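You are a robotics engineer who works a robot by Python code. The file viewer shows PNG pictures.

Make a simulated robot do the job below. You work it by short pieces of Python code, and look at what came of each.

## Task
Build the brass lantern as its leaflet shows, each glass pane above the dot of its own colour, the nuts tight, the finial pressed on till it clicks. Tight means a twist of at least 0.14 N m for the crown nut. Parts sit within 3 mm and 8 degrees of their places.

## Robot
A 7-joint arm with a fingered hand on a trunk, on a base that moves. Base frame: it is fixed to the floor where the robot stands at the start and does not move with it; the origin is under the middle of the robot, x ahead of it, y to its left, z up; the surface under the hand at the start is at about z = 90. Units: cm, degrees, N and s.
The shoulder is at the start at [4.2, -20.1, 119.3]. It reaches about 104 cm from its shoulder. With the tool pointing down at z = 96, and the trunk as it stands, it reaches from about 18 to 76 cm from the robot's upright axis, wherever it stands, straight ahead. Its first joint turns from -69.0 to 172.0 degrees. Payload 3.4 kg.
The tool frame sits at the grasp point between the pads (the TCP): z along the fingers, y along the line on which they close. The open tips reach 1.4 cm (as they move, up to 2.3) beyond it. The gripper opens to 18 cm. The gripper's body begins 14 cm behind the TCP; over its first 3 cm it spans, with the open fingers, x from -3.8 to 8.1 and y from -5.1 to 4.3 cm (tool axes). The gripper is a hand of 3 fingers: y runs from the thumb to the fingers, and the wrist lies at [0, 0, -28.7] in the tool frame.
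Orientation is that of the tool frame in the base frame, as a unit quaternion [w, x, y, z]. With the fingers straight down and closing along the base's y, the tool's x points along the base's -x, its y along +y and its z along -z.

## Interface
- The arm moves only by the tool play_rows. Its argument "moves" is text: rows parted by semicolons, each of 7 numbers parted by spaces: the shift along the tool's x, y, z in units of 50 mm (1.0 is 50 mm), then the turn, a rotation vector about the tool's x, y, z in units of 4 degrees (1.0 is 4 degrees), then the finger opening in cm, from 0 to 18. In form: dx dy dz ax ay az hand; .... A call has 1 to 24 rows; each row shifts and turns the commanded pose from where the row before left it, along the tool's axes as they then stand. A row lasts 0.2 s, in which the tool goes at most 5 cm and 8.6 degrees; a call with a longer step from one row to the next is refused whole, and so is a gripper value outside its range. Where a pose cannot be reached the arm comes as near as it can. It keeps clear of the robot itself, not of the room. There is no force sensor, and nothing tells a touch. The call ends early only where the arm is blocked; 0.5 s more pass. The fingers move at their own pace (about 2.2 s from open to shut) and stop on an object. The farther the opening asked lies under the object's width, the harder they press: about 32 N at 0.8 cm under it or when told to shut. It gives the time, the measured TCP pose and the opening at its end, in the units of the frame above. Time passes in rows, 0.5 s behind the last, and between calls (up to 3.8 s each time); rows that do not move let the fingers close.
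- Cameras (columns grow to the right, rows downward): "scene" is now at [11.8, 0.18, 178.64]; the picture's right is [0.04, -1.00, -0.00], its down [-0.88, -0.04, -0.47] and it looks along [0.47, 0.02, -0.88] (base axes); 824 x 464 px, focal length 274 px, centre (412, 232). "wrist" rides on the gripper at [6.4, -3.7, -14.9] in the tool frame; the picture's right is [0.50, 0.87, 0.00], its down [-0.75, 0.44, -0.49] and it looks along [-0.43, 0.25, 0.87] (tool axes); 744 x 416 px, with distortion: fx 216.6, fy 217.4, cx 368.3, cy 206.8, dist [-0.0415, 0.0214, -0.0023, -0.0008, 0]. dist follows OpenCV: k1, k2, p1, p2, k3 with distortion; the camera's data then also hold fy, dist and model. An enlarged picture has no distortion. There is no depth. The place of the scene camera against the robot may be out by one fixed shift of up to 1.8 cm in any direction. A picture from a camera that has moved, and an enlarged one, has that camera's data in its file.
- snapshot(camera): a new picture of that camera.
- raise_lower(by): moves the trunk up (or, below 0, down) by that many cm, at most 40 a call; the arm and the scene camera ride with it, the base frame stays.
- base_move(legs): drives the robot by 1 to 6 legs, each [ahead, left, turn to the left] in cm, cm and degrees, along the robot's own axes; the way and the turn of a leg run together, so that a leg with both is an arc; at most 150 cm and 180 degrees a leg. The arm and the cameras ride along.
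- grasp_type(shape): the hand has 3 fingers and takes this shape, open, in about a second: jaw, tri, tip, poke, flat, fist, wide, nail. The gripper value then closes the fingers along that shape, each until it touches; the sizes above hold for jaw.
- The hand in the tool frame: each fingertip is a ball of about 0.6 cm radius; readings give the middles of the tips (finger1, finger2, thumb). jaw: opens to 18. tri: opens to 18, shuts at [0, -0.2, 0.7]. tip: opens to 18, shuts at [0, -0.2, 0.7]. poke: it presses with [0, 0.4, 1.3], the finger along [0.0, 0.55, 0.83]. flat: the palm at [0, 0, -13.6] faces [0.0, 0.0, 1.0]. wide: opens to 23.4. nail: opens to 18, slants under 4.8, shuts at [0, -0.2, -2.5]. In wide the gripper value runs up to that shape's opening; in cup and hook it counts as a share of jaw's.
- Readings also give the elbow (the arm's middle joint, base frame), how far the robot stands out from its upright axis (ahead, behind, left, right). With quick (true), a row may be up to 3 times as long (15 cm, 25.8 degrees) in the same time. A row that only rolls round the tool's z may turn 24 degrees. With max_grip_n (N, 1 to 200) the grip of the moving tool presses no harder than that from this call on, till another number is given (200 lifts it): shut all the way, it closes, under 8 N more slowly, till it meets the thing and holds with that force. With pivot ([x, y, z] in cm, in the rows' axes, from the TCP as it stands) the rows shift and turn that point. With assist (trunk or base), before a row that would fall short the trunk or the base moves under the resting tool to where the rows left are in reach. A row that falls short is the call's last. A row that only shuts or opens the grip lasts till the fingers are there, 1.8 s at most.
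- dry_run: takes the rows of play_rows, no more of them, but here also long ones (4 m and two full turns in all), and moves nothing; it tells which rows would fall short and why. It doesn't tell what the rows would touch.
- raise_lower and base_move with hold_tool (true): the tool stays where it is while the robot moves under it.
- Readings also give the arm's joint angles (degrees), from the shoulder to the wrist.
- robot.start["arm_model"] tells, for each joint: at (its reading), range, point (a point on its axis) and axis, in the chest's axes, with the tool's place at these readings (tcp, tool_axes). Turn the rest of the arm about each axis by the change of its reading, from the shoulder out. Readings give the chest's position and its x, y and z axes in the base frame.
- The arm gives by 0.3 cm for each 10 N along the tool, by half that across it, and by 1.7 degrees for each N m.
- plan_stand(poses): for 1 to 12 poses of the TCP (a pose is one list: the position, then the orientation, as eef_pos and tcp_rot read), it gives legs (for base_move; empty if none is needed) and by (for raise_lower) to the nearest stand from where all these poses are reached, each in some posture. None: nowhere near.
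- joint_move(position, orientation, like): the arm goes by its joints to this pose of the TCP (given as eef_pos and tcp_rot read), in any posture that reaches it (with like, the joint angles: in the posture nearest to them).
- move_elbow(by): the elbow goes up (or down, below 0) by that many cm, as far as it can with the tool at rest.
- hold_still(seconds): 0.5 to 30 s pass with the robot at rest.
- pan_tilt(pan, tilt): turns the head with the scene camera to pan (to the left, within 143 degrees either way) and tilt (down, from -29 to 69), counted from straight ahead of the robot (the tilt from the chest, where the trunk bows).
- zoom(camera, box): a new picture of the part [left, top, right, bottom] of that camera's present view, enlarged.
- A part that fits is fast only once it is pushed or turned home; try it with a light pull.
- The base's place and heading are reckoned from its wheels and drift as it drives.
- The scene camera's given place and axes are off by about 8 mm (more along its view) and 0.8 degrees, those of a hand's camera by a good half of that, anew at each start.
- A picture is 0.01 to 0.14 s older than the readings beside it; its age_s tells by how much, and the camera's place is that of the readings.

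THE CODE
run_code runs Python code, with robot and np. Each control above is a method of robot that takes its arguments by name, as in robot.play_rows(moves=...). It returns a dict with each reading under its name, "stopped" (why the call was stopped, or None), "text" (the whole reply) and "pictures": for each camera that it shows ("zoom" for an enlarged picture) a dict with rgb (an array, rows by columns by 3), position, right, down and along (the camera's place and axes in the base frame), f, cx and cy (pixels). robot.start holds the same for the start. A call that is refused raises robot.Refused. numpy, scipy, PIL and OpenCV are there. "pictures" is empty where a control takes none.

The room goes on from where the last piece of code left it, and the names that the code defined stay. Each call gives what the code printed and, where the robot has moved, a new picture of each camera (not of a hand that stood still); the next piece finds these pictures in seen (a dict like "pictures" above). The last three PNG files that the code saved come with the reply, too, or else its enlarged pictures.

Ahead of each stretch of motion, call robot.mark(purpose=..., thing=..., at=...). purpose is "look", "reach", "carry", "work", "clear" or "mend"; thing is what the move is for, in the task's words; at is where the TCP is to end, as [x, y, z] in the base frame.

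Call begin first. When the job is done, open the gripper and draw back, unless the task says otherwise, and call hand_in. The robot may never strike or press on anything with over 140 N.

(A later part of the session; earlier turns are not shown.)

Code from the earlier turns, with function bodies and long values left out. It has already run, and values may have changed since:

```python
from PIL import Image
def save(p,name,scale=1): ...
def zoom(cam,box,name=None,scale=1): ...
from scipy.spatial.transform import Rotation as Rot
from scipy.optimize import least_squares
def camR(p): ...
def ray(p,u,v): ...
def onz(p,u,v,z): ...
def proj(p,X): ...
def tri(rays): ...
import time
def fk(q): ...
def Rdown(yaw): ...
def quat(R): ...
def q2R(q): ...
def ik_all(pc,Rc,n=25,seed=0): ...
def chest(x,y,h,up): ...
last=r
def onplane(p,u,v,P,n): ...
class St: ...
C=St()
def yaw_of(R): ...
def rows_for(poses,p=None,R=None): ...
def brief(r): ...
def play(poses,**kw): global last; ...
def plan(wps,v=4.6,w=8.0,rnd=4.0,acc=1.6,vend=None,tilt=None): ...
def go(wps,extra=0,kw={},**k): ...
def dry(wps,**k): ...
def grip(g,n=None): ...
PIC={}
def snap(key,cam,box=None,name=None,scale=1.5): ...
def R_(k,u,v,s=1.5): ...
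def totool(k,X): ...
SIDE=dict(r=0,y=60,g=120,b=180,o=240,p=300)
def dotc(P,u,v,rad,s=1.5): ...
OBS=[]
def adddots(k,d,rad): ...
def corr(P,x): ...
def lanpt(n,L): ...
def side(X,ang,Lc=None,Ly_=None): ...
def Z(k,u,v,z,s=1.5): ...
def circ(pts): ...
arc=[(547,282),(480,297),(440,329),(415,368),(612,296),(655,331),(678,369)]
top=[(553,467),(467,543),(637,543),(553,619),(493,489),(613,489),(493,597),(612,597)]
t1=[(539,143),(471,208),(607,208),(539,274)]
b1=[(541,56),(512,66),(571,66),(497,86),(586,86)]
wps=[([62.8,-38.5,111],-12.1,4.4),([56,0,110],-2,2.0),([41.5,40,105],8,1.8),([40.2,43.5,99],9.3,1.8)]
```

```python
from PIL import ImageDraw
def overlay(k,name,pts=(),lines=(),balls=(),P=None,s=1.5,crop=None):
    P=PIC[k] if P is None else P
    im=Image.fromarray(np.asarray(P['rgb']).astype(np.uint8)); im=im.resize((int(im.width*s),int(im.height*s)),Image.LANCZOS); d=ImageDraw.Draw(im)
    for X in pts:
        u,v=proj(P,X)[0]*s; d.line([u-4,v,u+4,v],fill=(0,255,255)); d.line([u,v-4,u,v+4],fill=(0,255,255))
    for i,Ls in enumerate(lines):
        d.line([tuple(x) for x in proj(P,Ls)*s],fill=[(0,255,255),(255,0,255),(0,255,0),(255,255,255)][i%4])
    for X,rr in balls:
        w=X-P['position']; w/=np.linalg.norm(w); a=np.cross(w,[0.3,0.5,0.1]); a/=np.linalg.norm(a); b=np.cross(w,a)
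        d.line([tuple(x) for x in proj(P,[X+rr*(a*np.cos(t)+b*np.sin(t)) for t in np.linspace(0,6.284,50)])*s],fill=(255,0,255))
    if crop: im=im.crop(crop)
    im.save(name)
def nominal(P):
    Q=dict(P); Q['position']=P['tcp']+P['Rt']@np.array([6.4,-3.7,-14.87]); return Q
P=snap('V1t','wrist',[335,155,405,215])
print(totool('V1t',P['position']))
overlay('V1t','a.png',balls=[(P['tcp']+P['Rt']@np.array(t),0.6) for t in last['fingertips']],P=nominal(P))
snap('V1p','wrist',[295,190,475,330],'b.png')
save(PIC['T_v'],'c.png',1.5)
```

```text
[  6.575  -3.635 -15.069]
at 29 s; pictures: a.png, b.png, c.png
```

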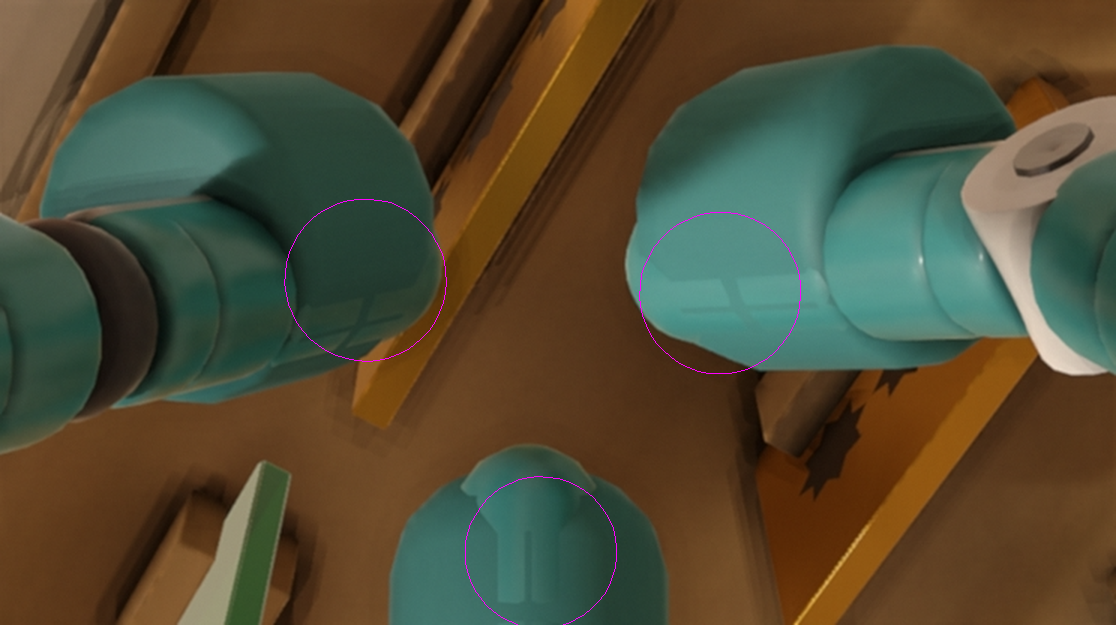

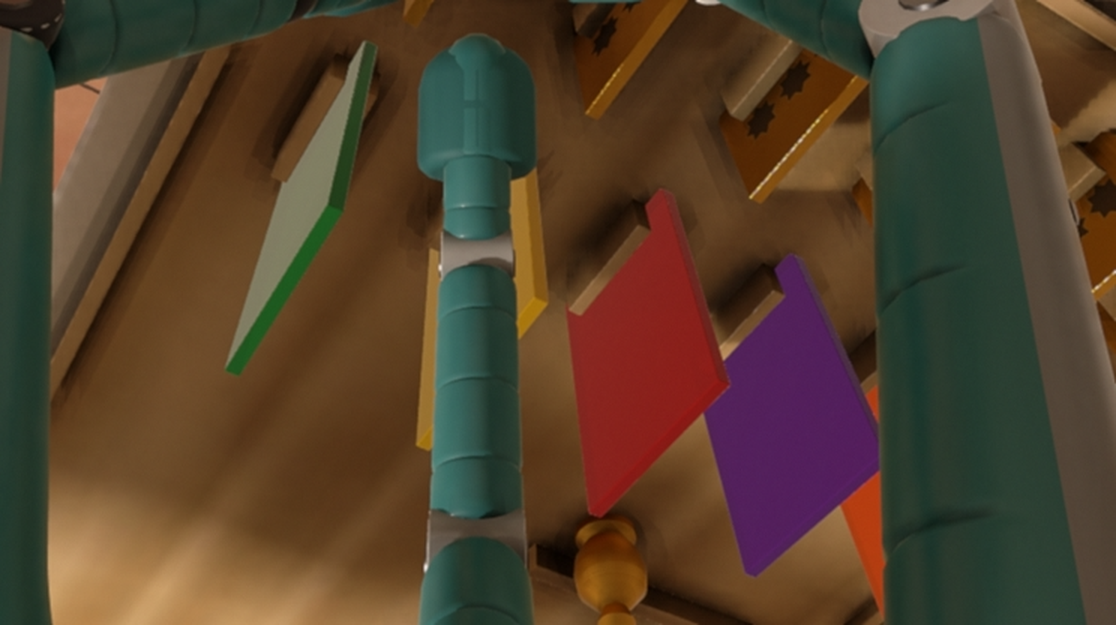

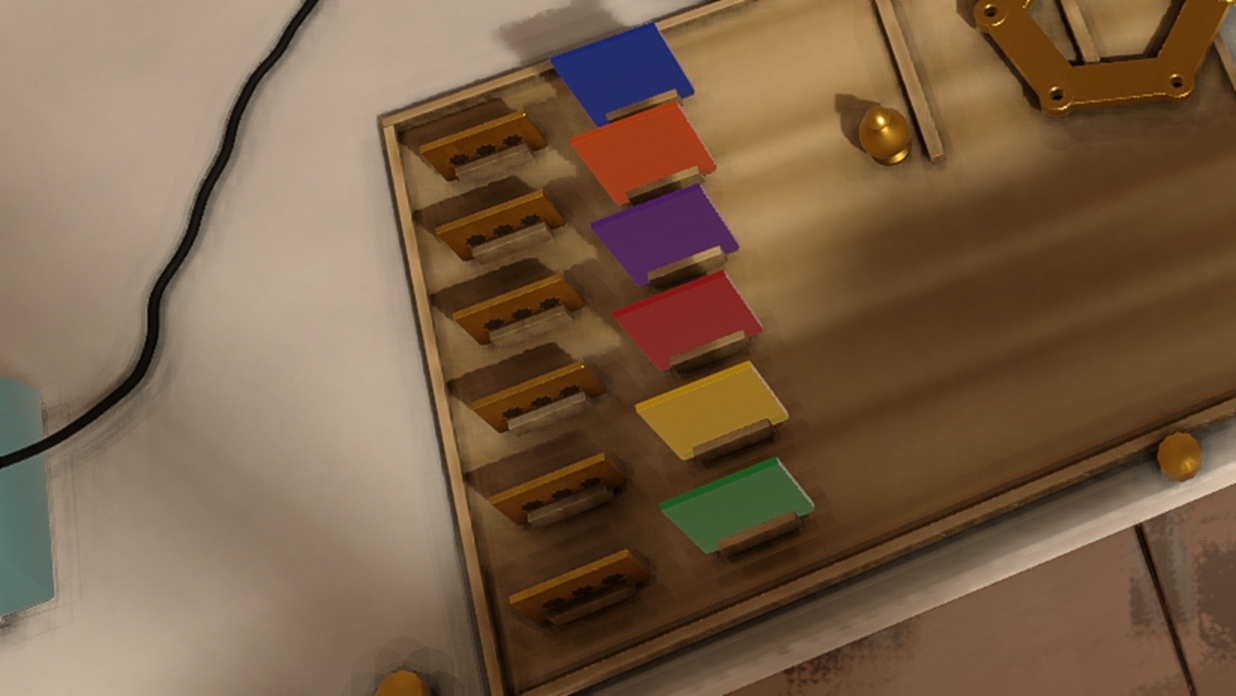

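```python
def add(k,d,sig=1.2,s=1.5):
    for n,(u,v) in d.items(): OBS.append((k,n,np.array([u,v])/s,sig))
# lantern post features:  'P:<side>:<+/->:<n level>:<t level>:<z level>'
add('L3a',{'P:g:+:o:e:b':(776,157),'P:g:+:i:e:b':(780,298),'P:g:+:o:e:t':(521,215),'P:g:+:o:k:t':(434,216),'P:g:+:i:e:t':(541,455),'P:g:+:i:k:t':(453,456),'K:150':(288,352)},2)
add('L3b',{'P:g:-:o:e:b':(255,162),'P:g:-:i:e:b':(247,303),'P:g:-:o:e:t':(492,221),'P:g:-:o:k:t':(580,222),'P:g:-:i:e:t':(473,462),'P:g:-:i:k:t':(559,461),'K:90':(790,384)},2)
add('L2w2',{'P:g:+:o:e:t':(328,203),'P:g:+:i:e:t':(332,294),'P:g:-:o:e:t':(759,204),'P:g:-:i:e:t':(757,294),'K:90':(858,268),'K:150':(241,255),'P:g:+:o:e:b':(393,144),'P:g:-:o:e:b':(703,145)},1.5)
add('L4w',{'P:g:+:o:e:t':(337,142),'P:g:+:i:e:t':(344,223),'P:g:-:o:e:t':(729,143),'P:g:-:i:e:t':(723,224),'K:90':(847,205)},1.5)
add('L2s2',{'K:210':(810,331),'K:90':(445,187),'K:270':(859,198),'K:30':(508,63)},2)
add('L1',{'K:210':(814,340),'K:90':(508,219),'K:330':(742,90),'K:30':(561,115)},2)
add('V1p',{'Q:pg:LFb':(364,42),'Q:pg:LBb':(378,46),'Q:pg:LFt':(328,206),'Q:pg:LBt':(343,211),'Q:pg:RFt':(226,370),'Q:pg:RBt':(239,376),
 'Q:pr:LFb':(660,189),'Q:pr:LBb':(671,193),'Q:pr:LFt':(719,378),'Q:pr:LBt':(731,383),'Q:pr:RFt':(588,510),'Q:pr:RBt':(599,517),'Q:pp:LFb':(787,253),'Q:pp:RBt':(753,577),'Q:py:LFt':(534,297),'Q:py:LBt':(549,302),'Q:py:RFt':(416,445),'Q:v3:RBt':(760,204),'Q:v3:RFt':(749,197)})
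add('V1w',{'Q:v1:LFt':(611,173),'Q:v1:LBt':(631,183),'Q:v1:RFt':(434,466),'Q:v1:RBt':(454,476),'Q:v1:LFb':(599,124),'Q:v1:LBb':(617,131),'Q:v2:RFt':(693,598),'Q:v2:RBt':(711,608),'Q:pg:LFb':(381,495),'Q:pg:LBb':(398,503)})
add('c1w',{'Q:pg:RFb':(777,110),'Q:pg:LBt':(1081,205),'Q:pg:LFt':(1081,190),'Q:py:RFb':(755,268),'Q:py:RFt':(808,380),'Q:py:RBt':(810,392),'Q:py:LFt':(1026,381),'Q:py:LBt':(1025,394),'Q:pr:RFb':(741,401),'Q:pr:LFb':(896,403),'Q:pr:RFt':(783,537),'Q:pr:RBt':(785,547),'Q:pr:LFt':(979,537),'Q:pr:LBt':(978,549)})
add('c2w',{'Q:py:RFb':(798,313),'Q:py:RFt':(875,489),'Q:py:RBt':(877,502),'Q:pr:RFb':(772,464),'Q:pg:RFb':(825,132)})
add('T_v',{'Q:pg:LBt':(661,503),'Q:pg:RBt':(777,457),'Q:pg:RFb':(813,511),'Q:pg:LFb':(707,553),'Q:py:LBt':(635,406),'Q:py:RBt':(751,361),'Q:py:RFb':(788,417),'Q:py:LFb':(682,459),'Q:pr:LBt':(613,314),'Q:pr:RBt':(724,270),'Q:pr:RFb':(762,329),'Q:pp:LBt':(591,225),'Q:pp:RFb':(739,249),'Q:po:LBt':(571,140),'Q:po:RFb':(716,170),'Q:pb:LBt':(551,59),'Q:pb:RBt':(655,22),'Q:pb:RFb':(694,93),
 'Q:v1:LBt':(511,597),'Q:v1:RBt':(627,549),'Q:v2:LBt':(490,499),'Q:v2:RBt':(605,453),'Q:v3:LBt':(471,405),'Q:v3:RBt':(584,362),'Q:v4:LBt':(453,316),'Q:v4:RBt':(563,273),'Q:v5:LBt':(436,231),'Q:v5:RBt':(543,190),'Q:v6:LBt':(419,149),'Q:v6:RBt':(524,111)},1.5)
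add('V1t',{'F:0':(707,262),'F:1':(528,518),'F:2':(360,252)},4)
PL=['v1','v2','v3','v4','v5','v6','pg','py','pr','pp','po','pb']
G=dict(x=62.5,y=-38.4,z=91.27,yaw=-12.15,ri=4.45,ro=6.87,ap=5.82,hw=0.5,te=2.5,tk=2.89,H=11.9,Rk=6.75,Hs=14.,Hp=12.9,w=5.6,th=0.4,hv=4.,hp=7.5,z0=90.4)
for i,n in enumerate(PL):
    c=np.array([40.0,43.6] if n[0]=='v' else [41.6,35.5])+np.array([5.12,.85])*(i%6); G.update({n+'x':c[0],n+'y':c[1],n+'a':9.4,n+'l':0.})
MOUNT0=np.array([6.4,-3.7,-14.87]); RM0=PIC['L3w']['Rt'].T@camR(PIC['L3w']); 
RM0=np.array([[0.50,0.866,0],[-0.7545,0.4356,-0.491],[-0.4252,0.2455,0.8712]]).T; U,_,Vt=np.linalg.svd(RM0); RM0=U@Vt
def ortho(R): U,_,Vt=np.linalg.svd(R); return U@Vt
def vid(P): return (P['cam'],P['read']['time'])
def point(n,G,P=None,tool=None):
    if ':' not in n: return lanpt(n,G)
    a=n.split(':')
    if a[0]=='P':
        an=np.radians(G['yaw']+SIDE[a[1]]); nn=np.array([np.cos(an),np.sin(an),0]); tt=np.array([-nn[1],nn[0],0])
        return np.array([G['x'],G['y'],G['z']+(G['H'] if a[5]=='t' else 0)])+nn*(G['ap']+G['hw']*(1 if a[3]=='o' else -1))+tt*(1 if a[2]=='+' else -1)*G['t'+a[4]]
    if a[0]=='K':
        an=np.radians(G['yaw']+int(a[1])); return np.array([G['x']+G['Rk']*np.cos(an),G['y']+G['Rk']*np.sin(an),G['z']+(G['Hs'] if int(a[1]) in(90,210,330) else G['Hp'])])
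    if a[0]=='Q':
        m=a[1]; an=np.radians(G[m+'a']); nn=np.array([np.cos(an),np.sin(an),0]); tt=np.array([-nn[1],nn[0],0]); h=G['h'+m[0]]*(a[2][2]=='t')
        return np.array([G[m+'x'],G[m+'y'],G['z0']+h])+tt*G['w']/2*(1 if a[2][0]=='L' else -1)+nn*(G['th']/2*(1 if a[2][1]=='B' else -1)+h*np.radians(G[m+'l']))
    if a[0]=='F': return tool[0]+tool[1]@np.array(P['read']['fingertips'][int(a[1])])
    if a[0]=='X': return np.array([G[a[1]+'x'],G[a[1]+'y'],G[a[1]+'z']])
CAL=dict(wrist=np.zeros(6),scene=np.zeros(6)); VW={}
def toolpose(P,dv=None):
    """prior tool pose from the camera's given place and the TCP reading, plus the view's own correction"""
    if P['cam']=='wrist':
        Rt=Rot.from_matrix(np.array([ortho(camR(P))@RM0.T,P['Rt']])).mean().as_matrix(); p=0.5*(P['position']-Rt@MOUNT0)+0.5*P['tcp']
    else: Rt=P['Rt']; p=P['tcp']
    dv=VW.get(vid(P),np.zeros(6)) if dv is None else dv
    return p+dv[:3],Rot.from_rotvec(np.radians(dv[3:])).as_matrix()@Rt
def cam(P,cal=None,dv=None):
    if isinstance(P,str): P=PIC[P]
    cal=CAL if cal is None else cal; d=cal[P['cam']]; Q=dict(P); dv=VW.get(vid(P),np.zeros(6)) if dv is None else dv
    if P['cam']=='wrist':
        p,Rt=toolpose(P,dv); R=Rt@RM0; pos=p+Rt@MOUNT0; Q['tool']=(p,Rt)
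    else: R=Rot.from_rotvec(np.radians(dv[3:])).as_matrix()@ortho(camR(P)); pos=P['position']+dv[:3]; Q['tool']=(P['tcp'],P['Rt'])
    Q['position']=pos+R@d[:3]; Q['right'],Q['down'],Q['along']=(R@Rot.from_rotvec(np.radians(d[3:])).as_matrix()).T; return Q
def bundle(obs=None,free=None,calfree=True,verbose=True,gs={}):
    obs=OBS if obs is None else obs; keys=list(G) if free is None else list(free)
    views=sorted({vid(PIC[o[0]]) for o in obs}); byk={}
    for o in obs: byk.setdefault(o[0],[]).append(o)
    g0=np.array([G[k] for k in keys]); sg=np.array([gs.get(k,1.0 if (k[-1]=='l' and len(k)==3) else 3.) for k in keys])
    x0=np.r_[g0,CAL['wrist'],CAL['scene'],np.concatenate([VW.get(v,np.zeros(6)) for v in views])]; n=len(keys); c0=x0[n:n+12].copy()
    sv=np.concatenate([[.09]*3+[.12]*3 if v[0]=='wrist' else [.08]*3+[.08]*3 for v in views])
    def un(x):
        g=dict(G); g.update(zip(keys,x[:n])); return g,dict(wrist=x[n:n+6],scene=x[n+6:n+12]),{v:x[n+12+6*i:n+18+6*i] for i,v in enumerate(views)}
    def res(x,det=False):
        g,cal,vw=un(x); out=[]
        for k,oo in byk.items():
            Q=cam(PIC[k],cal,vw[vid(PIC[k])]); e=proj(Q,[point(o[1],g,PIC[k],Q['tool']) for o in oo])-np.array([o[2] for o in oo])
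            if det: print(k,'rms %.2f'%np.sqrt((e**2).mean()),[(o[1],ee.round(1).tolist()) for o,ee in zip(oo,e) if np.abs(ee).max()>2.2*o[3]])
            out.append((e/np.array([o[3] for o in oo])[:,None]).ravel())
        pc=x[n:n+12]/np.array([.35]*3+[.4]*3+[1.5]*3+[.8]*3) if calfree else (x[n:n+12]-c0)*1e3
        return np.r_[np.concatenate(out),(x[:n]-g0)/sg,pc,x[n+12:]/sv]
    s=least_squares(res,x0,loss='soft_l1',f_scale=2.5,max_nfev=25)
    g,cal,vw=un(s.x); G.update(g); VW.update(vw)
    if calfree: CAL.update(cal)
    sd=np.sqrt(np.diag(np.linalg.inv(s.jac.T@s.jac)))
    if verbose:
        res(s.x,True); print({k:round(float(G[k]),3) for k in keys}); print('cal',CAL,'sd',sd[n:n+6])
        for v in views: print(v,VW[v])
    return s
t0=time.time(); s=bundle(); print(time.time()-t0)
```

```text
L2w2 rms 0.66 []
L2w rms 0.20 []
L2s2 rms 0.39 []
L1 rms 0.33 []
L3w rms 0.13 []
L3s rms 0.40 []
L4w rms 0.53 []
L3a rms 0.85 []
L3b rms 0.79 []
V1p rms 0.58 []
V1w rms 0.60 []
c1w rms 0.84 []
c2w rms 1.00 []
T_v rms 0.59 []
V1t rms 1.25 []
{'x': 62.601, 'y': -38.359, 'z': 91.486, 'yaw': -12.256, 'ri': 4.495, 'ro': 6.946, 'ap': 5.883, 'hw': 0.498, 'te': 2.529, 'tk': 2.933, 'H': 11.981, 'Rk': 6.813, 'Hs': 14.196, 'Hp': 12.987, 'w': 5.671, 'th': 0.364, 'hv': 3.674, 'hp': 7.73, 'z0': 90.466, 'v1x': 40.205, 'v1y': 43.353, 'v1a': 8.943, 'v1l': 0.288, 'v2x': 45.341, 'v2y': 44.16, 'v2a': 9.426, 'v2l': 0.001, 'v3x': 50.485, 'v3y': 44.947, 'v3a': 9.587, 'v3l': 0.001, 'v4x': 55.608, 'v4y': 45.752, 'v4a': 9.852, 'v4l': 0.001, 'v5x': 60.731, 'v5y': 46.556, 'v5a': 9.895, 'v5l': 0.001, 'v6x': 65.881, 'v6y': 47.379, 'v6a': 9.37, 'v6l': 0.001, 'pgx': 41.524, 'pgy': 34.988, 'pga': 8.978, 'pgl': 0.074, 'pyx': 46.628, 'pyy': 35.779, 'pya': 9.22, 'pyl': 0.283, 'prx': 51.715, 'pry': 36.587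, 'pra': 8.955, 'prl': 0.402, 'ppx': 56.76, 'ppy': 37.338, 'ppa': 9.947, 'ppl': 0.509, 'pox': 61.98, 'poy': 38.169, 'poa': 8.659, 'pol': 0.076, 'pbx': 67.183, 'pby': 38.958, 'pba': 9.039, 'pbl': 0.088}
cal {'wrist': array([ 0.072,  0.451, -0.384,  0.54 , -0.041,  0.128]), 'scene': array([-0.01 ,  0.932, -0.889,  0.621,  0.3  ,  0.161])} sd [0.037 0.043 0.195 0.084 0.091 0.124]
('scene', 11.5) [-0.007 -0.003  0.005  0.003 -0.004 -0.006]
('scene', 19.0) [ 0.004  0.007 -0.005 -0.002 -0.005 -0.004]
('scene', 20.9) [-0.001 -0.004  0.001 -0.005  0.003  0.007]
('wrist', 11.5) [-0.055 -0.003 -0.02  -0.003  0.013  0.01 ]
('wrist', 14.5) [ 0.02  -0.04  -0.016 -0.039 -0.04  -0.003]
('wrist', 19.0) [-0.018 -0.051  0.037  0.042  0.079 -0.024]
('wrist', 20.9) [ 0.013  0.026 -0.044  0.092  0.014 -0.008]
('wrist', 22.6) [ 0.019  0.049  0.008 -0.012 -0.07  -0.026]
('wrist', 28.9) [ 0.024  0.023  0.034 -0.012 -0.05   0.036]
4.637958765029907
at 29 s; pictures: none, as the robot has not moved
```

```python
p,Rt=toolpose(PIC['V1w']); print('true',p,'cmd',C.p,'off',p-C.p, np.degrees(Rot.from_matrix(Rt@C.R.T).as_rotvec()))
def nvec(a): a=np.radians(a); return np.array([np.cos(a),np.sin(a),0])
def pickpos(m,yaw,depth=0.2):
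    return np.array([G[m+'x'],G[m+'y'],G['z0']+G['h'+m[0]]-depth])+nvec(G[m+'a'])*G['h'+m[0]]*np.radians(G[m+'l'])+0.27*nvec(yaw)
tp=pickpos('v1',9.0)-0.7*(p-C.p); print(tp)
r=go([(tp+[0,0,2],9.05,1.6),(tp,9.05,1.6)],v=1.8,acc=1.0,vend=0.6,rnd=1)
r=grip(0,12)
snap('V1g','wrist',[320,130,420,220],'a.png')
snap('V1gs','scene',[280,295,340,345],'b.png')
```

```text
true [40.21  43.728 99.266] cmd [40.2 43.5 99. ] off [0.01  0.228 0.266] [ 0.209 -0.124 -0.08 ]
[40.483 43.239 93.754]
t 30.6 pos [40.62, 43.4, 93.88] err [0.14 0.16 0.13] rot err [ 0.25 -0.06  0.19] yaw 9.24 gap 1.61 stop None
  q [77.2, 17.9, -94.6, 110.8, 74.9, -86.4, 110.7] elbow [49.05, 7.55, 125.69] tips [[1.13, 0.65, 0.59], [-1.3, 0.73, 0.65], [0.03, -1.54, 0.74]]
t 31.8 pos [40.59, 43.37, 93.83] err [0.11 0.13 0.08] rot err [ 0.25 -0.06  0.19] yaw 9.24 gap 0.31 stop None
  q [77.2, 17.9, -94.6, 110.9, 74.9, -86.3, 110.6] elbow [49.01, 7.71, 125.76] tips [[0.41, 0.27, 0.62], [-0.45, 0.24, 0.69], [0.05, -0.94, 0.76]]
at 32 s; pictures: scene, wrist, a.png, b.png
```

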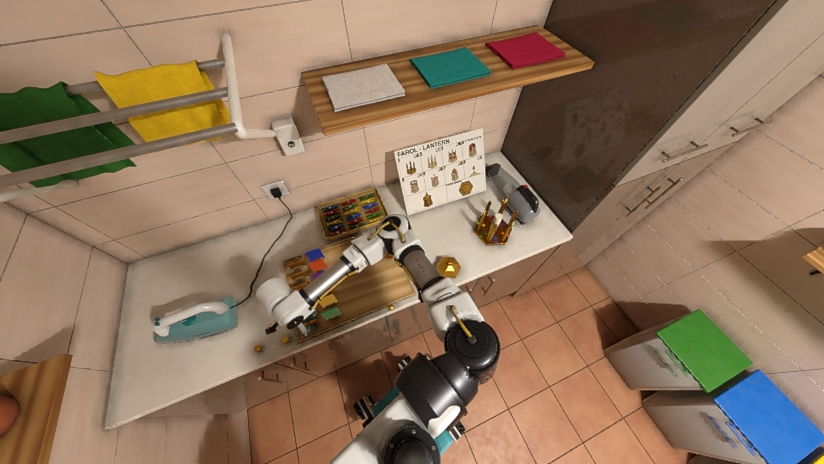

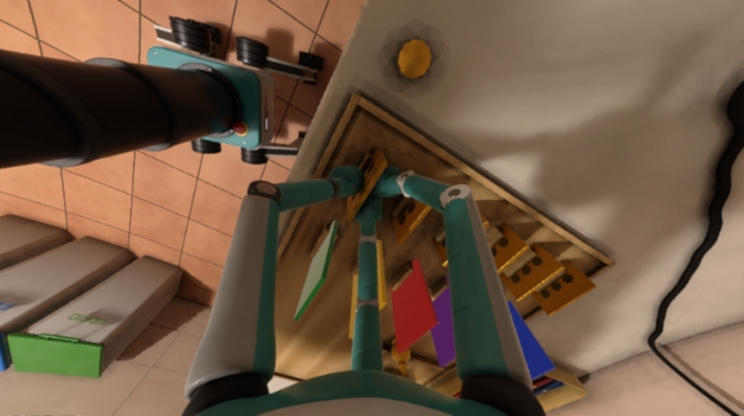

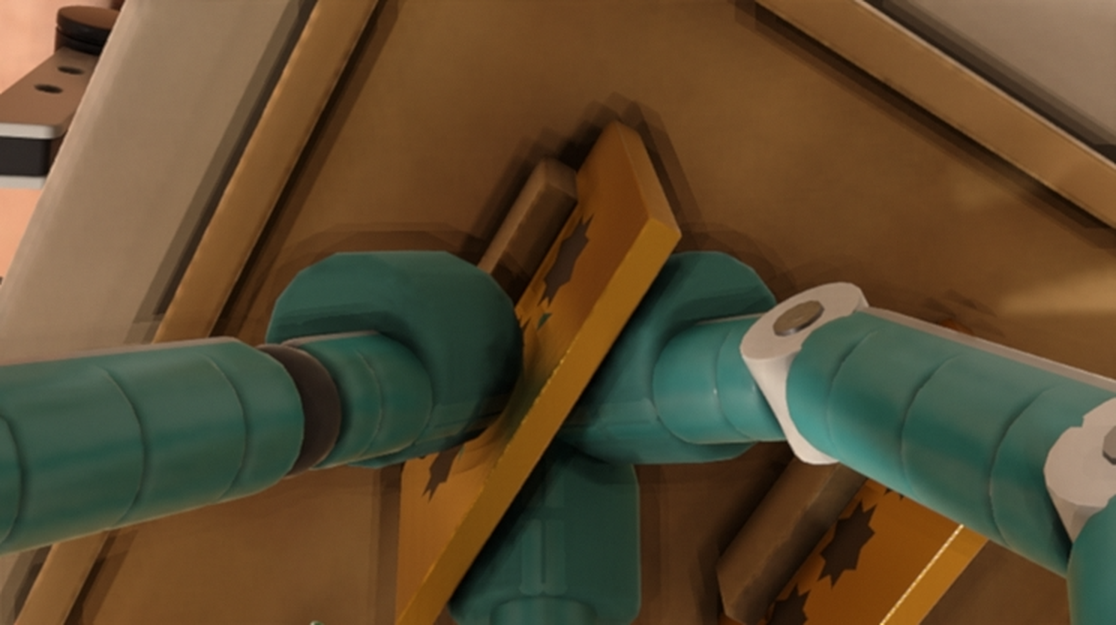

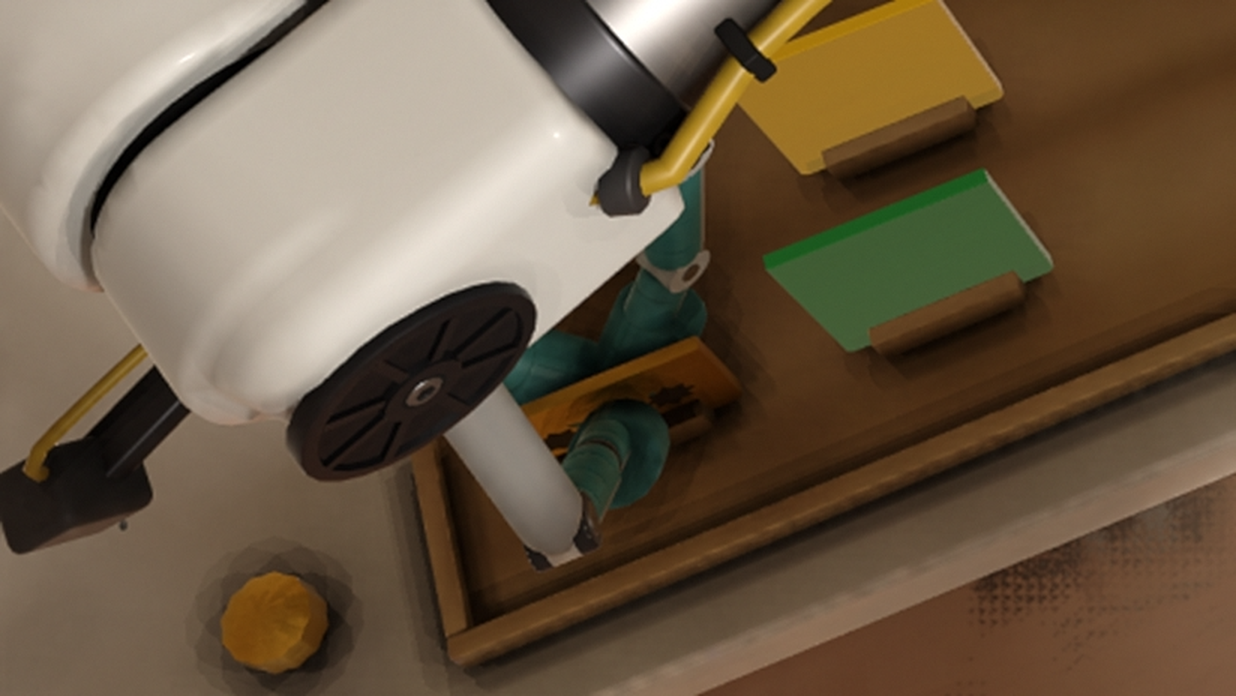

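```python
def slot(sd,h=0):
    return np.array([G['x'],G['y'],G['z']+h])+G['ap']*nvec(G['yaw']+SIDE[sd])
YAW={k:((G['yaw']+a+180+180)%360-180) for k,a in SIDE.items()}; print(YAW)
T=slot('b')+0.35*nvec(YAW['b']); T[2]=109.6; print(T)
robot.mark(purpose='carry',thing='vent panel 1',at=[T[0],T[1],95])
p0=C.p.copy()
wps=[(p0+[0,0,3],None,None),(p0+[0.5,-1,11],None,None),([53,0,111],0,None),(T+[0,0,1.8],YAW['b'],None),(T,YAW['b'],None)]
r=go(wps,rnd=[1,4,15,1.5],v=4.9,acc=1.3)
snap('A1full','wrist')
snap('A1w','wrist',[290,90,450,240],'a.png')
snap('A1s','scene',[462,185,532,252],'b.png')
```

```text
{'r': np.float64(167.74442575348155), 'y': np.float64(-132.25557424651845), 'g': np.float64(-72.25557424651845), 'b': np.float64(-12.25557424651845), 'o': np.float64(47.74442575348155), 'p': np.float64(107.74442575348155)}
[ 57.194 -37.185 109.6  ]
t 37.0 pos [57.14, -37.25, 109.67] err [-0.05 -0.07  0.07] rot err [ 0.13 -0.34 -0.08] yaw -12.34 gap 0.31 stop None
  q [88.2, 109.5, -82.4, 101.8, 91.5, -95.1, 30.5] elbow [19.9, -38.34, 135.51] tips [[0.41, 0.27, 0.62], [-0.45, 0.24, 0.69], [-0.01, -0.81, 0.62]]
at 37 s; pictures: scene, wrist, a.png, b.png
```

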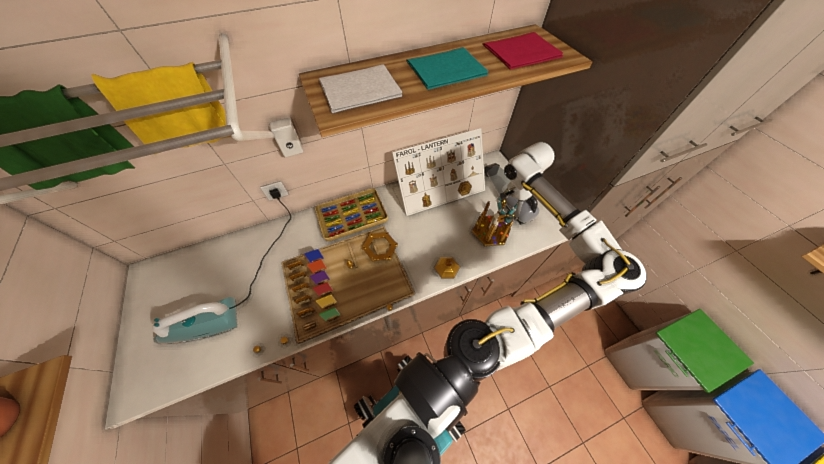

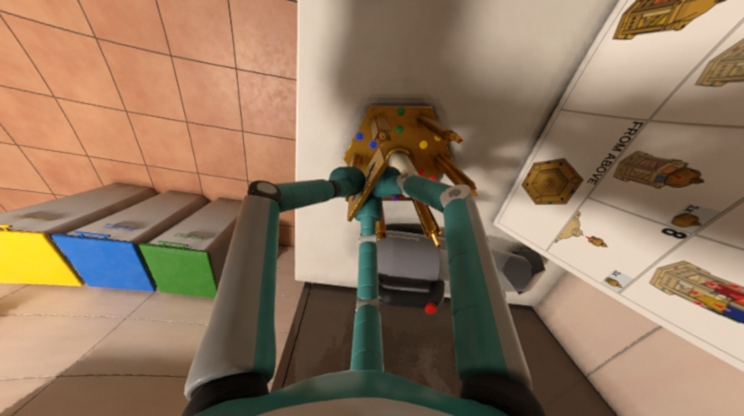

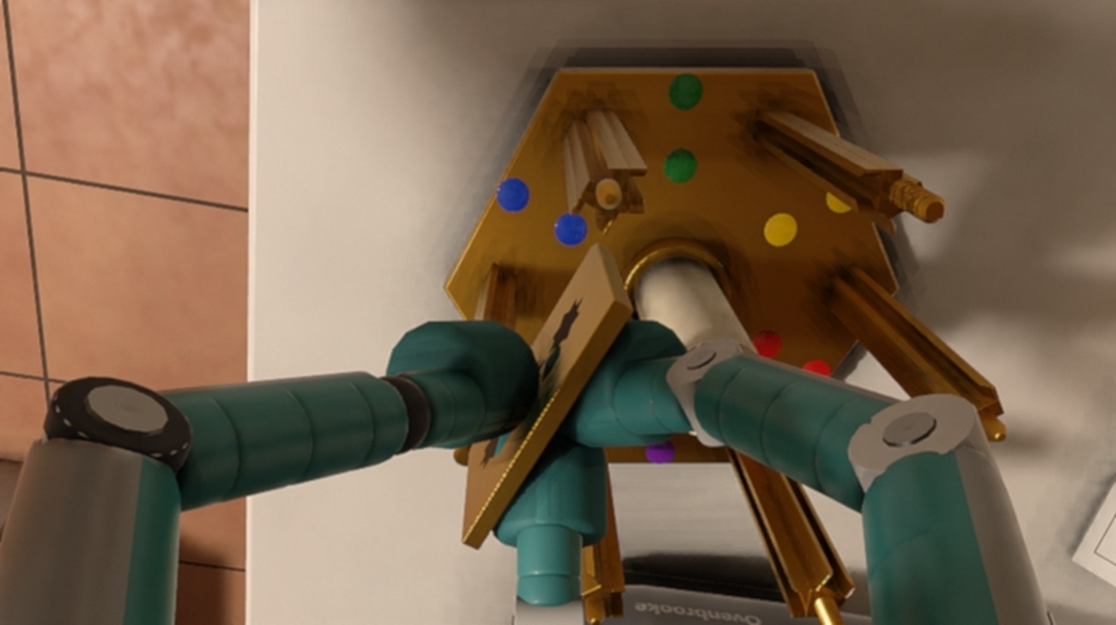

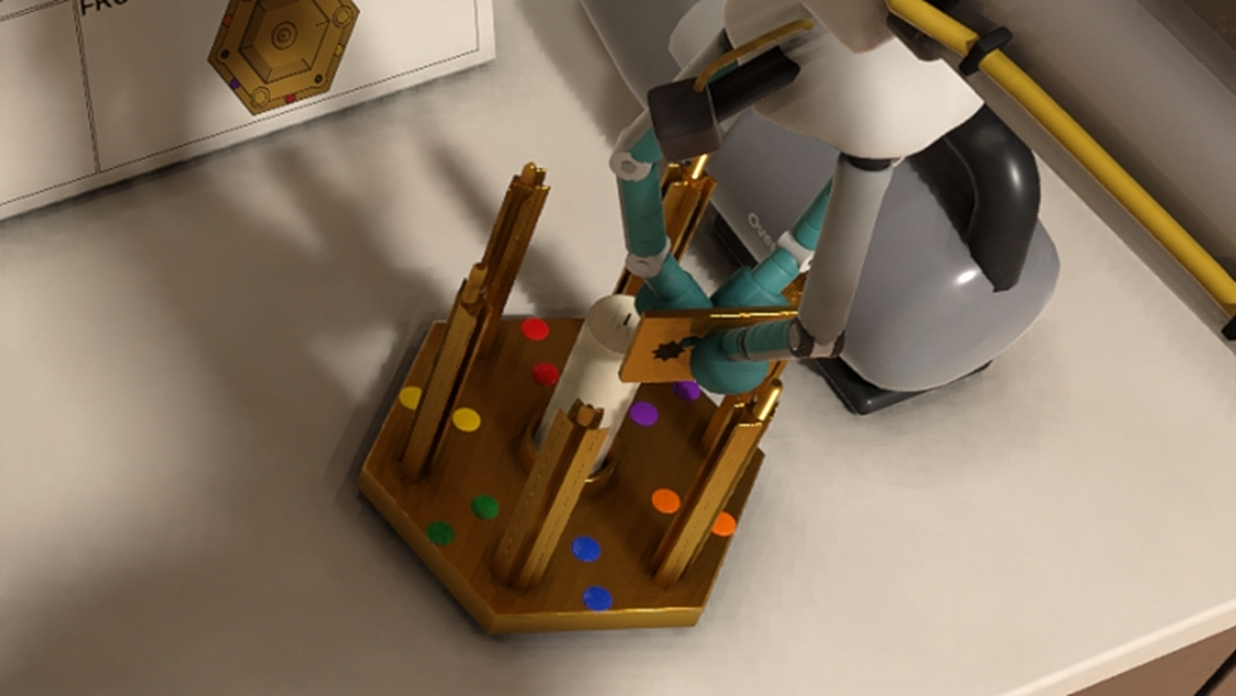

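```python
snap('A1a','wrist',[340,118,420,188],'a.png')
snap('A1b','wrist',[320,175,400,230],'b.png')
snap('A1c','scene',[480,205,525,235],'c.png')
adddots('A1w',dict(go=(686,91),gi=(680,165),bo=(513,194),bi=(571,229),yi=(780,230)),16)
adddots('A1s',dict(ro=(535,329),ri=(545,374),pi=(644,413),oi=(665,501),bi=(586,548),bo=(597,598),gi=(485,507),go=(440,533),yi=(466,419)),14)
```

```text
A1w go [-0.4  0.8] 0.1 [21.2 23.4] | A1w gi [0.2 1.4] 0.06 [20.5 22.3] | A1w bo [0.2 1.4] 0.14 [21.3 22.6] | A1w bi [-0.2  0.5] 0.06 [21.7 22. ] | A1w yi [ 0.7 -0. ] 0.06 [21.  23.6] | 
A1s ro [-0.2  0.3] 0.17 [14.6 19. ] | A1s ri [1.  0.7] 0.21 [15.  19.1] | A1s pi [0.1 0.9] 0.09 [16.7 20.4] | A1s oi [ 0.4 -0.8] 0.17 [17.4 20.6] | A1s bi [-0.4  1.1] 0.04 [16.6 20.6] | A1s bo [0.2 0.8] 0.15 [16.1 20.6] | A1s gi [0.2 0.3] 0.11 [14.8 18.7] | A1s go [0.4 0.2] 0.06 [14.6 18.3] | A1s yi [-1.6  0. ] 0.28 [15.8 22.8] |
at 37 s; pictures: a.png, b.png, c.png
```

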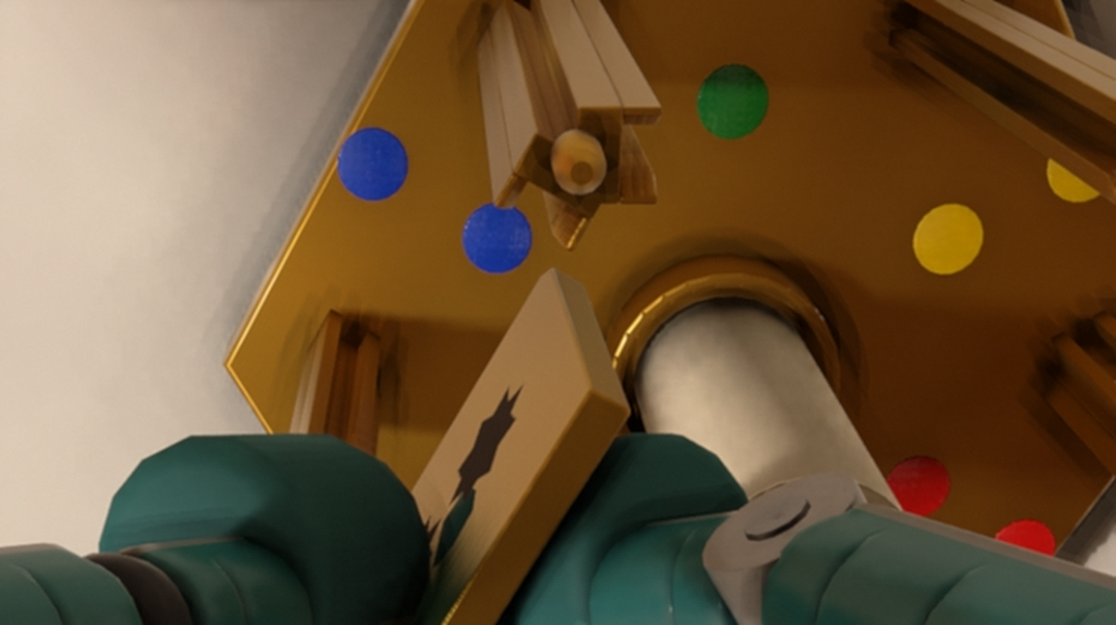

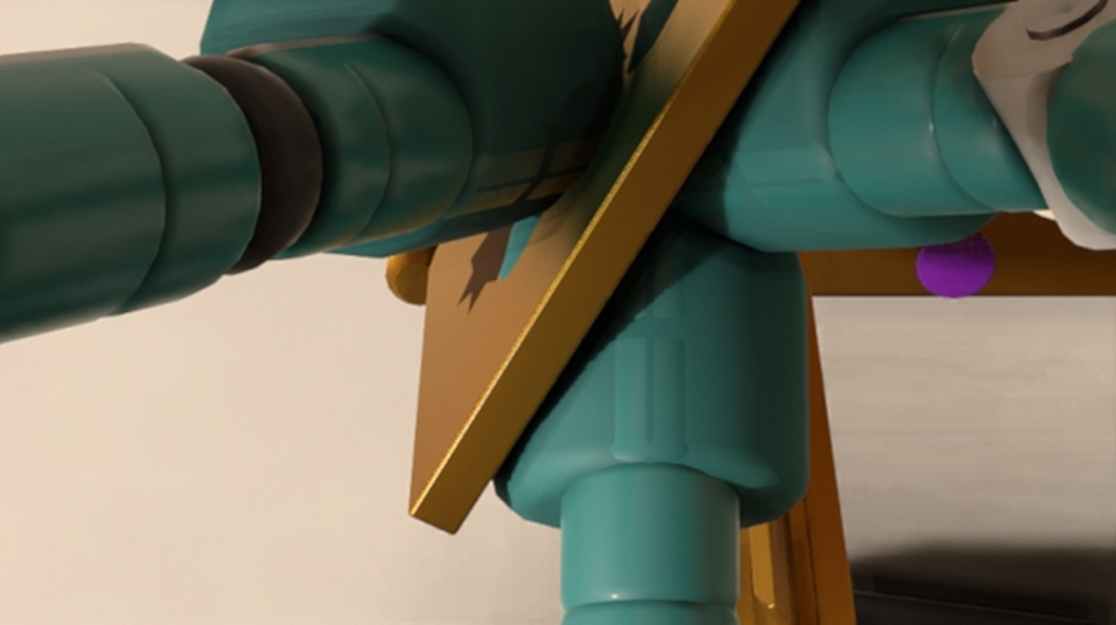

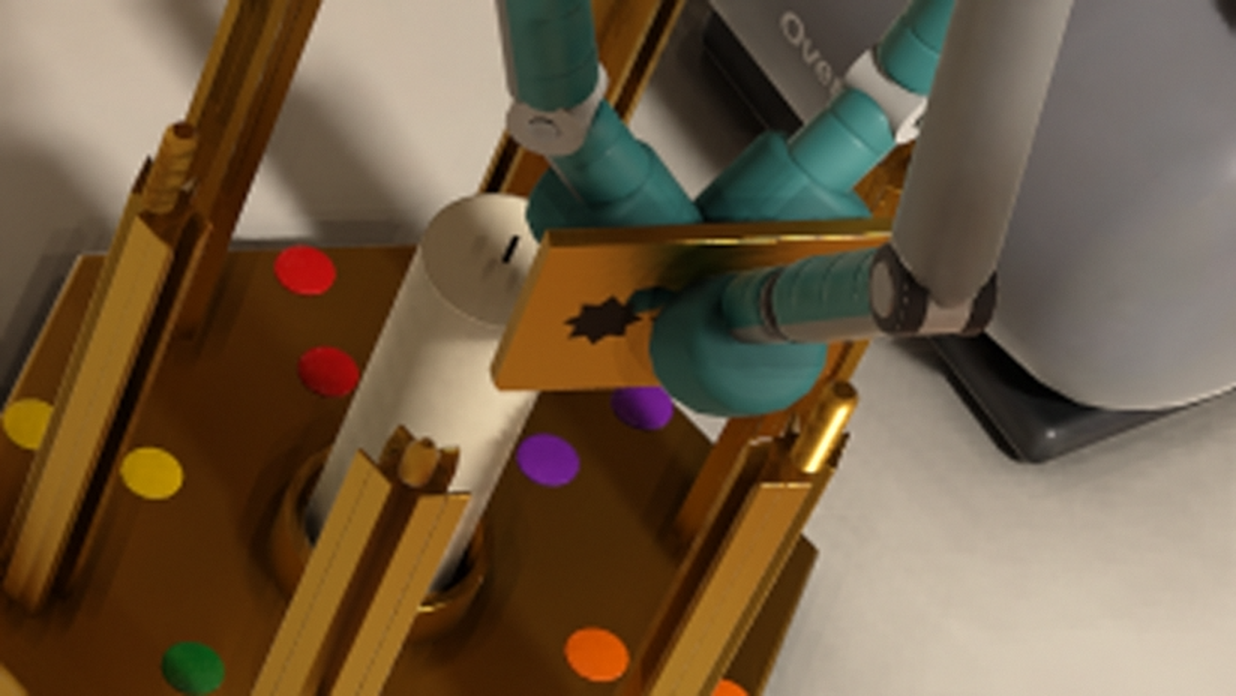

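```python
add('A1a',{'K:150':(582,174),'P:b:-:o:e:t':(499,209),'P:b:-:i:e:t':(571,251),'P:g:+:o:e:t':(661,108),'P:g:+:i:e:t':(657,203)},1.5)
add('A1w',{'K:90':(935,211)},1.2)
add('A1c',{'K:90':(181,131),'K:210':(842,390),'P:b:-:o:e:t':(470,492),'P:b:+:o:e:t':(760,483)},3)
s=bundle(verbose=False); print({k:round(float(G[k]),3) for k in list(G)[:19]},CAL,VW[vid(PIC['A1a'])])
from scipy.ndimage import map_coordinates,gaussian_filter
def platepts(x,h,loc):
    return np.array(loc,float)@Rot.from_rotvec(np.radians(x[3:6])).as_matrix().T+x[:3]
def toolcam(k):
    Q=cam(k); p,Rt=Q['tool']; T=dict(Q); T['position']=Rt.T@(Q['position']-p); T['right'],T['down'],T['along']=(Rt.T@camR(Q)).T; return T
w2=G['w']/2; t2=G['th']/2; h=G['hv']
man=[('A1a',(w2,-t2,0),(590,392)),('A1a',(w2,t2,0),(631,413)),('A1a',(w2,-t2,h-.15),(552,268)),('A1a',(w2,t2,h-.15),(577,280)),('A1b',(-w2,-t2,0),(409,514)),('A1b',(-w2,t2,0),(456,535))]
def fm(x): return np.r_[np.concatenate([proj(toolcam(k),platepts(x,h,[l]))[0]-np.array(uv)/1.5 for k,l,uv in man]),x[3:]*0.1]
s=least_squares(fm,[0,-.35,-.3,0,0,0]); print(s.x,s.fun.round(1)); xm=s.x
def edgefit(ks,edges,x0,model,prior,searches=(14,6,3,3),show=None):
    """edges: (A,B,tmin,tmax,n) in part coords; model(x,loc)->points in the cameras' frame; ks: list of cameras"""
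    ims=[gaussian_filter(np.asarray(T['rgb']).astype(np.float32),(1,1,0)) for T in ks]; x=np.array(x0,float)
    for sr in searches:
        M=[]
        for ci,(T,im) in enumerate(zip(ks,ims)):
            for A,B,t0_,t1_,n in edges:
                A=np.array(A,float);B=np.array(B,float)
                for t in np.linspace(t0_,t1_,n):
                    l=A+(B-A)*t; uv=proj(T,model(x,[l,l+(B-A)*0.01])); d=uv[1]-uv[0]; nn=np.array([-d[1],d[0]])/np.linalg.norm(d); u=uv[0]
                    if not(sr+2<u[0]<im.shape[1]-sr-2 and sr+2<u[1]<im.shape[0]-sr-2): continue
                    ss=np.arange(-sr-1,sr+1.01,0.5); pr=np.stack([map_coordinates(im[...,c],[u[1]+ss*nn[1]-.5,u[0]+ss*nn[0]-.5],order=1) for c in range(3)],1)
                    g=np.linalg.norm(pr[2:]-pr[:-2],axis=1); sm=ss[1:-1]; i=np.argmax(np.sqrt(g)*np.exp(-0.5*(sm/(1.2*sr))**2))
                    if g[i]<2.5 or i in(0,len(g)-1): continue
                    M.append((ci,l,u+sm[i]*nn,nn))
        ci=np.array([m[0] for m in M]); Lc_=np.array([m[1] for m in M]); U=np.array([m[2] for m in M]); N=np.array([m[3] for m in M])
        def f(x):
            e=np.zeros(len(M))
            for j,T in enumerate(ks):
                if (ci==j).any(): e[ci==j]=((proj(T,model(x,Lc_[ci==j]))-U[ci==j])*N[ci==j]).sum(1)
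            return np.r_[e,(x-x0)/prior]
        s=least_squares(f,x,loss='cauchy',f_scale=max(0.7,sr/5)); x=s.x
    e=s.fun[:len(M)]; return x,len(M),float(np.mean(np.abs(e)<1.5)),float(np.median(np.abs(e)))
def plate_edges(h):
    w2=G['w']/2; t2=G['th']/2
    return [((w2,-t2,0),(-w2,-t2,0),.04,.96,16),((w2,t2,0),(-w2,t2,0),.04,.96,20),((w2,-t2,0),(w2,t2,0),.3,.7,3),((-w2,-t2,0),(-w2,t2,0),.25,.75,6),
      ((w2,t2,0),(w2,t2,h),.06,.9,14),((w2,-t2,0),(w2,-t2,h),.1,.85,5),((w2,-t2,h),(-w2,-t2,h),.06,.42,12),((-w2,-t2,0),(-w2,-t2,2.8),.1,.9,10),((w2,-t2,h-.15),(w2,t2,h-.15),.3,.7,4)]
def plate_lines(h):
    w2=G['w']/2; t2=G['th']/2
    return [[(w2,-t2,0),(w2,t2,0),(-w2,t2,0),(-w2,-t2,0),(w2,-t2,0),(w2,-t2,h-.15),(w2-.15,-t2,h),(-w2+.15,-t2,h),(-w2,-t2,h-.15),(-w2,-t2,0)],[(w2,t2,0),(w2,t2,h-.15),(w2,-t2,h-.15)]]
xa,n,inl,med=edgefit([toolcam('A1a'),toolcam('A1b')],plate_edges(h),np.array([0,-.35,-.3,0,0,0.]),lambda x,l:platepts(x,h,l),np.array([.3,.2,.3,4,3,3]),searches=(20,10,4,3)); print(xa,n,inl,med)
def report(k,x,h,sd):
    p,Rt=cam(k)['tool']; w2=G['w']/2; Wp=platepts(x,h,[(w2,0,h),(-w2,0,h),(w2,0,0),(-w2,0,0)])@Rt.T+p
    nn=nvec(G['yaw']+SIDE[sd]); tt=np.array([-nn[1],nn[0],0]); d=Wp-slot(sd,G['H']); loc=np.stack([d@nn,d@tt,d[:,2]],1)
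    b=loc[:2].mean(0); tp=loc[2:].mean(0)
    print('bottom centre n,t,z',b,'ends n',loc[:2,0],'z',loc[:2,2],'top centre',tp); return Wp,loc
report('A1a',xm,h,'b');report('A1a',xa,h,'b')
overlay('A1a','a.png',lines=[platepts(xa,h,l) for l in plate_lines(h)],P=toolcam('A1a'))
p,Rt=cam('A1a')['tool']
overlay('A1c','b.png',lines=[platepts(xa,h,l)@Rt.T+p for l in plate_lines(h)],P=cam('A1c'))
print('true-cmd',p-C.p,np.degrees(Rot.from_matrix(Rt@C.R.T).as_rotvec()))
```

```text
{'x': 62.61, 'y': -38.367, 'z': 91.463, 'yaw': -12.287, 'ri': 4.498, 'ro': 6.949, 'ap': 5.889, 'hw': 0.494, 'te': 2.518, 'tk': 2.917, 'H': 12.082, 'Rk': 6.811, 'Hs': 14.212, 'Hp': 13.004, 'w': 5.673, 'th': 0.363, 'hv': 3.66, 'hp': 7.719, 'z0': 90.478} {'wrist': array([ 0.065,  0.455, -0.384,  0.553, -0.02 ,  0.135]), 'scene': array([ 0.07 ,  1.14 , -0.899,  0.727,  0.262,  0.198])} [-0.03   0.027  0.017  0.002 -0.061  0.065]
[-0.017 -0.114 -0.474  3.93   0.631  0.121] [ 0.9 -0.1 -0.9  0.  -2.5 -2.1  2.4  2.2  0.7  0.6 -0.7 -0.6  0.4  0.1  0. ]
[ 0.084 -0.268  0.491 -1.694 -3.96   0.385] 77 0.8441558441558441 0.6157516843150662
bottom centre n,t,z [ 0.036 -0.001  2.973] ends n [0.034 0.037] z [3.011 2.936] top centre [-0.197  0.047  6.626]
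bottom centre n,t,z [-0.173  0.189  2.011] ends n [-0.191 -0.156] z [1.822 2.2  ] top centre [-0.047 -0.055  5.661]
true-cmd [-0.038 -0.024  0.098] [ 0.069 -0.308  0.07 ]
at 37 s; pictures: a.png, b.png
```

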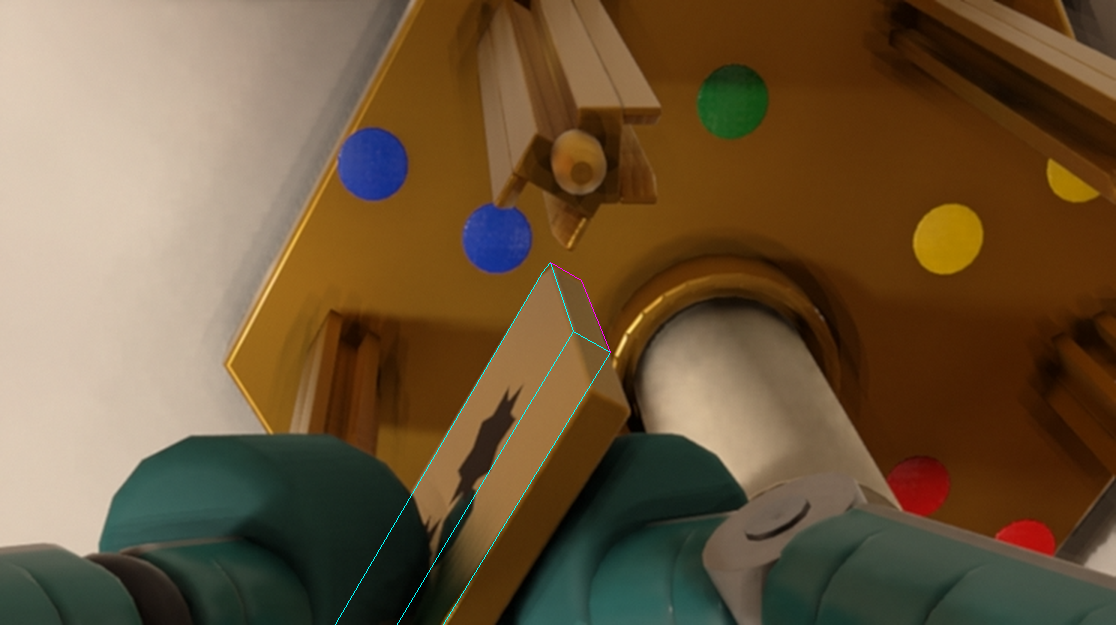

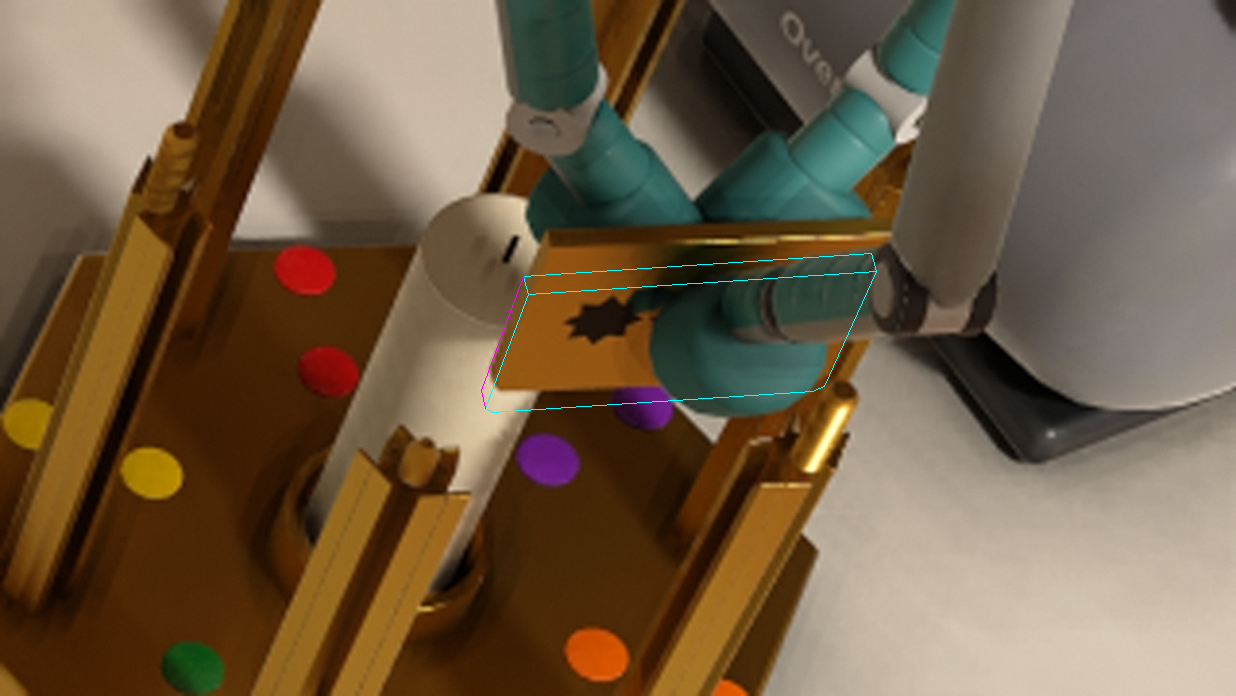

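```python
def pfit(ks,h,x0,srch=(5,3,2)):
    return edgefit([toolcam(k) for k in ks],plate_edges(h),np.array(x0,float),lambda x,l:platepts(x,h,l),np.array([.3,.2,.3,4,3,3]),searches=srch)
xa,n,inl,med=pfit(['A1a','A1b'],h,xm); print(xa,n,inl,med); report('A1a',xa,h,'b')
def sheet(files,name,crops=None):
    ims=[Image.open(f) for f in files]
    if crops: ims=[i.crop(c) if c else i for i,c in zip(ims,crops)]
    o=Image.new('RGB',(sum(i.width for i in ims),max(i.height for i in ims))); x=0
    for i in ims: o.paste(i,(x,0)); x+=i.width
    o.save(name)
import os; os.makedirs('/tmp/w',exist_ok=True)
overlay('A1a','/tmp/w/1.png',lines=[platepts(xa,h,l) for l in plate_lines(h)],P=toolcam('A1a'))
overlay('A1c','/tmp/w/2.png',lines=[platepts(xa,h,l)@Rt.T+p for l in plate_lines(h)],P=cam('A1c'))
sheet(['/tmp/w/1.png','/tmp/w/2.png'],'a.png',[(380,60,780,625),(340,150,940,600)])
```

```text
[ 0.01  -0.119 -0.537  3.486  0.528  0.039] 97 0.9690721649484536 0.04825705799812925
bottom centre n,t,z [ 0.013 -0.022  3.035] ends n [0.015 0.01 ] z [3.067 3.002] top centre [-0.192  0.02   6.689]
at 37 s; pictures: 1.png, 2.png, a.png
```

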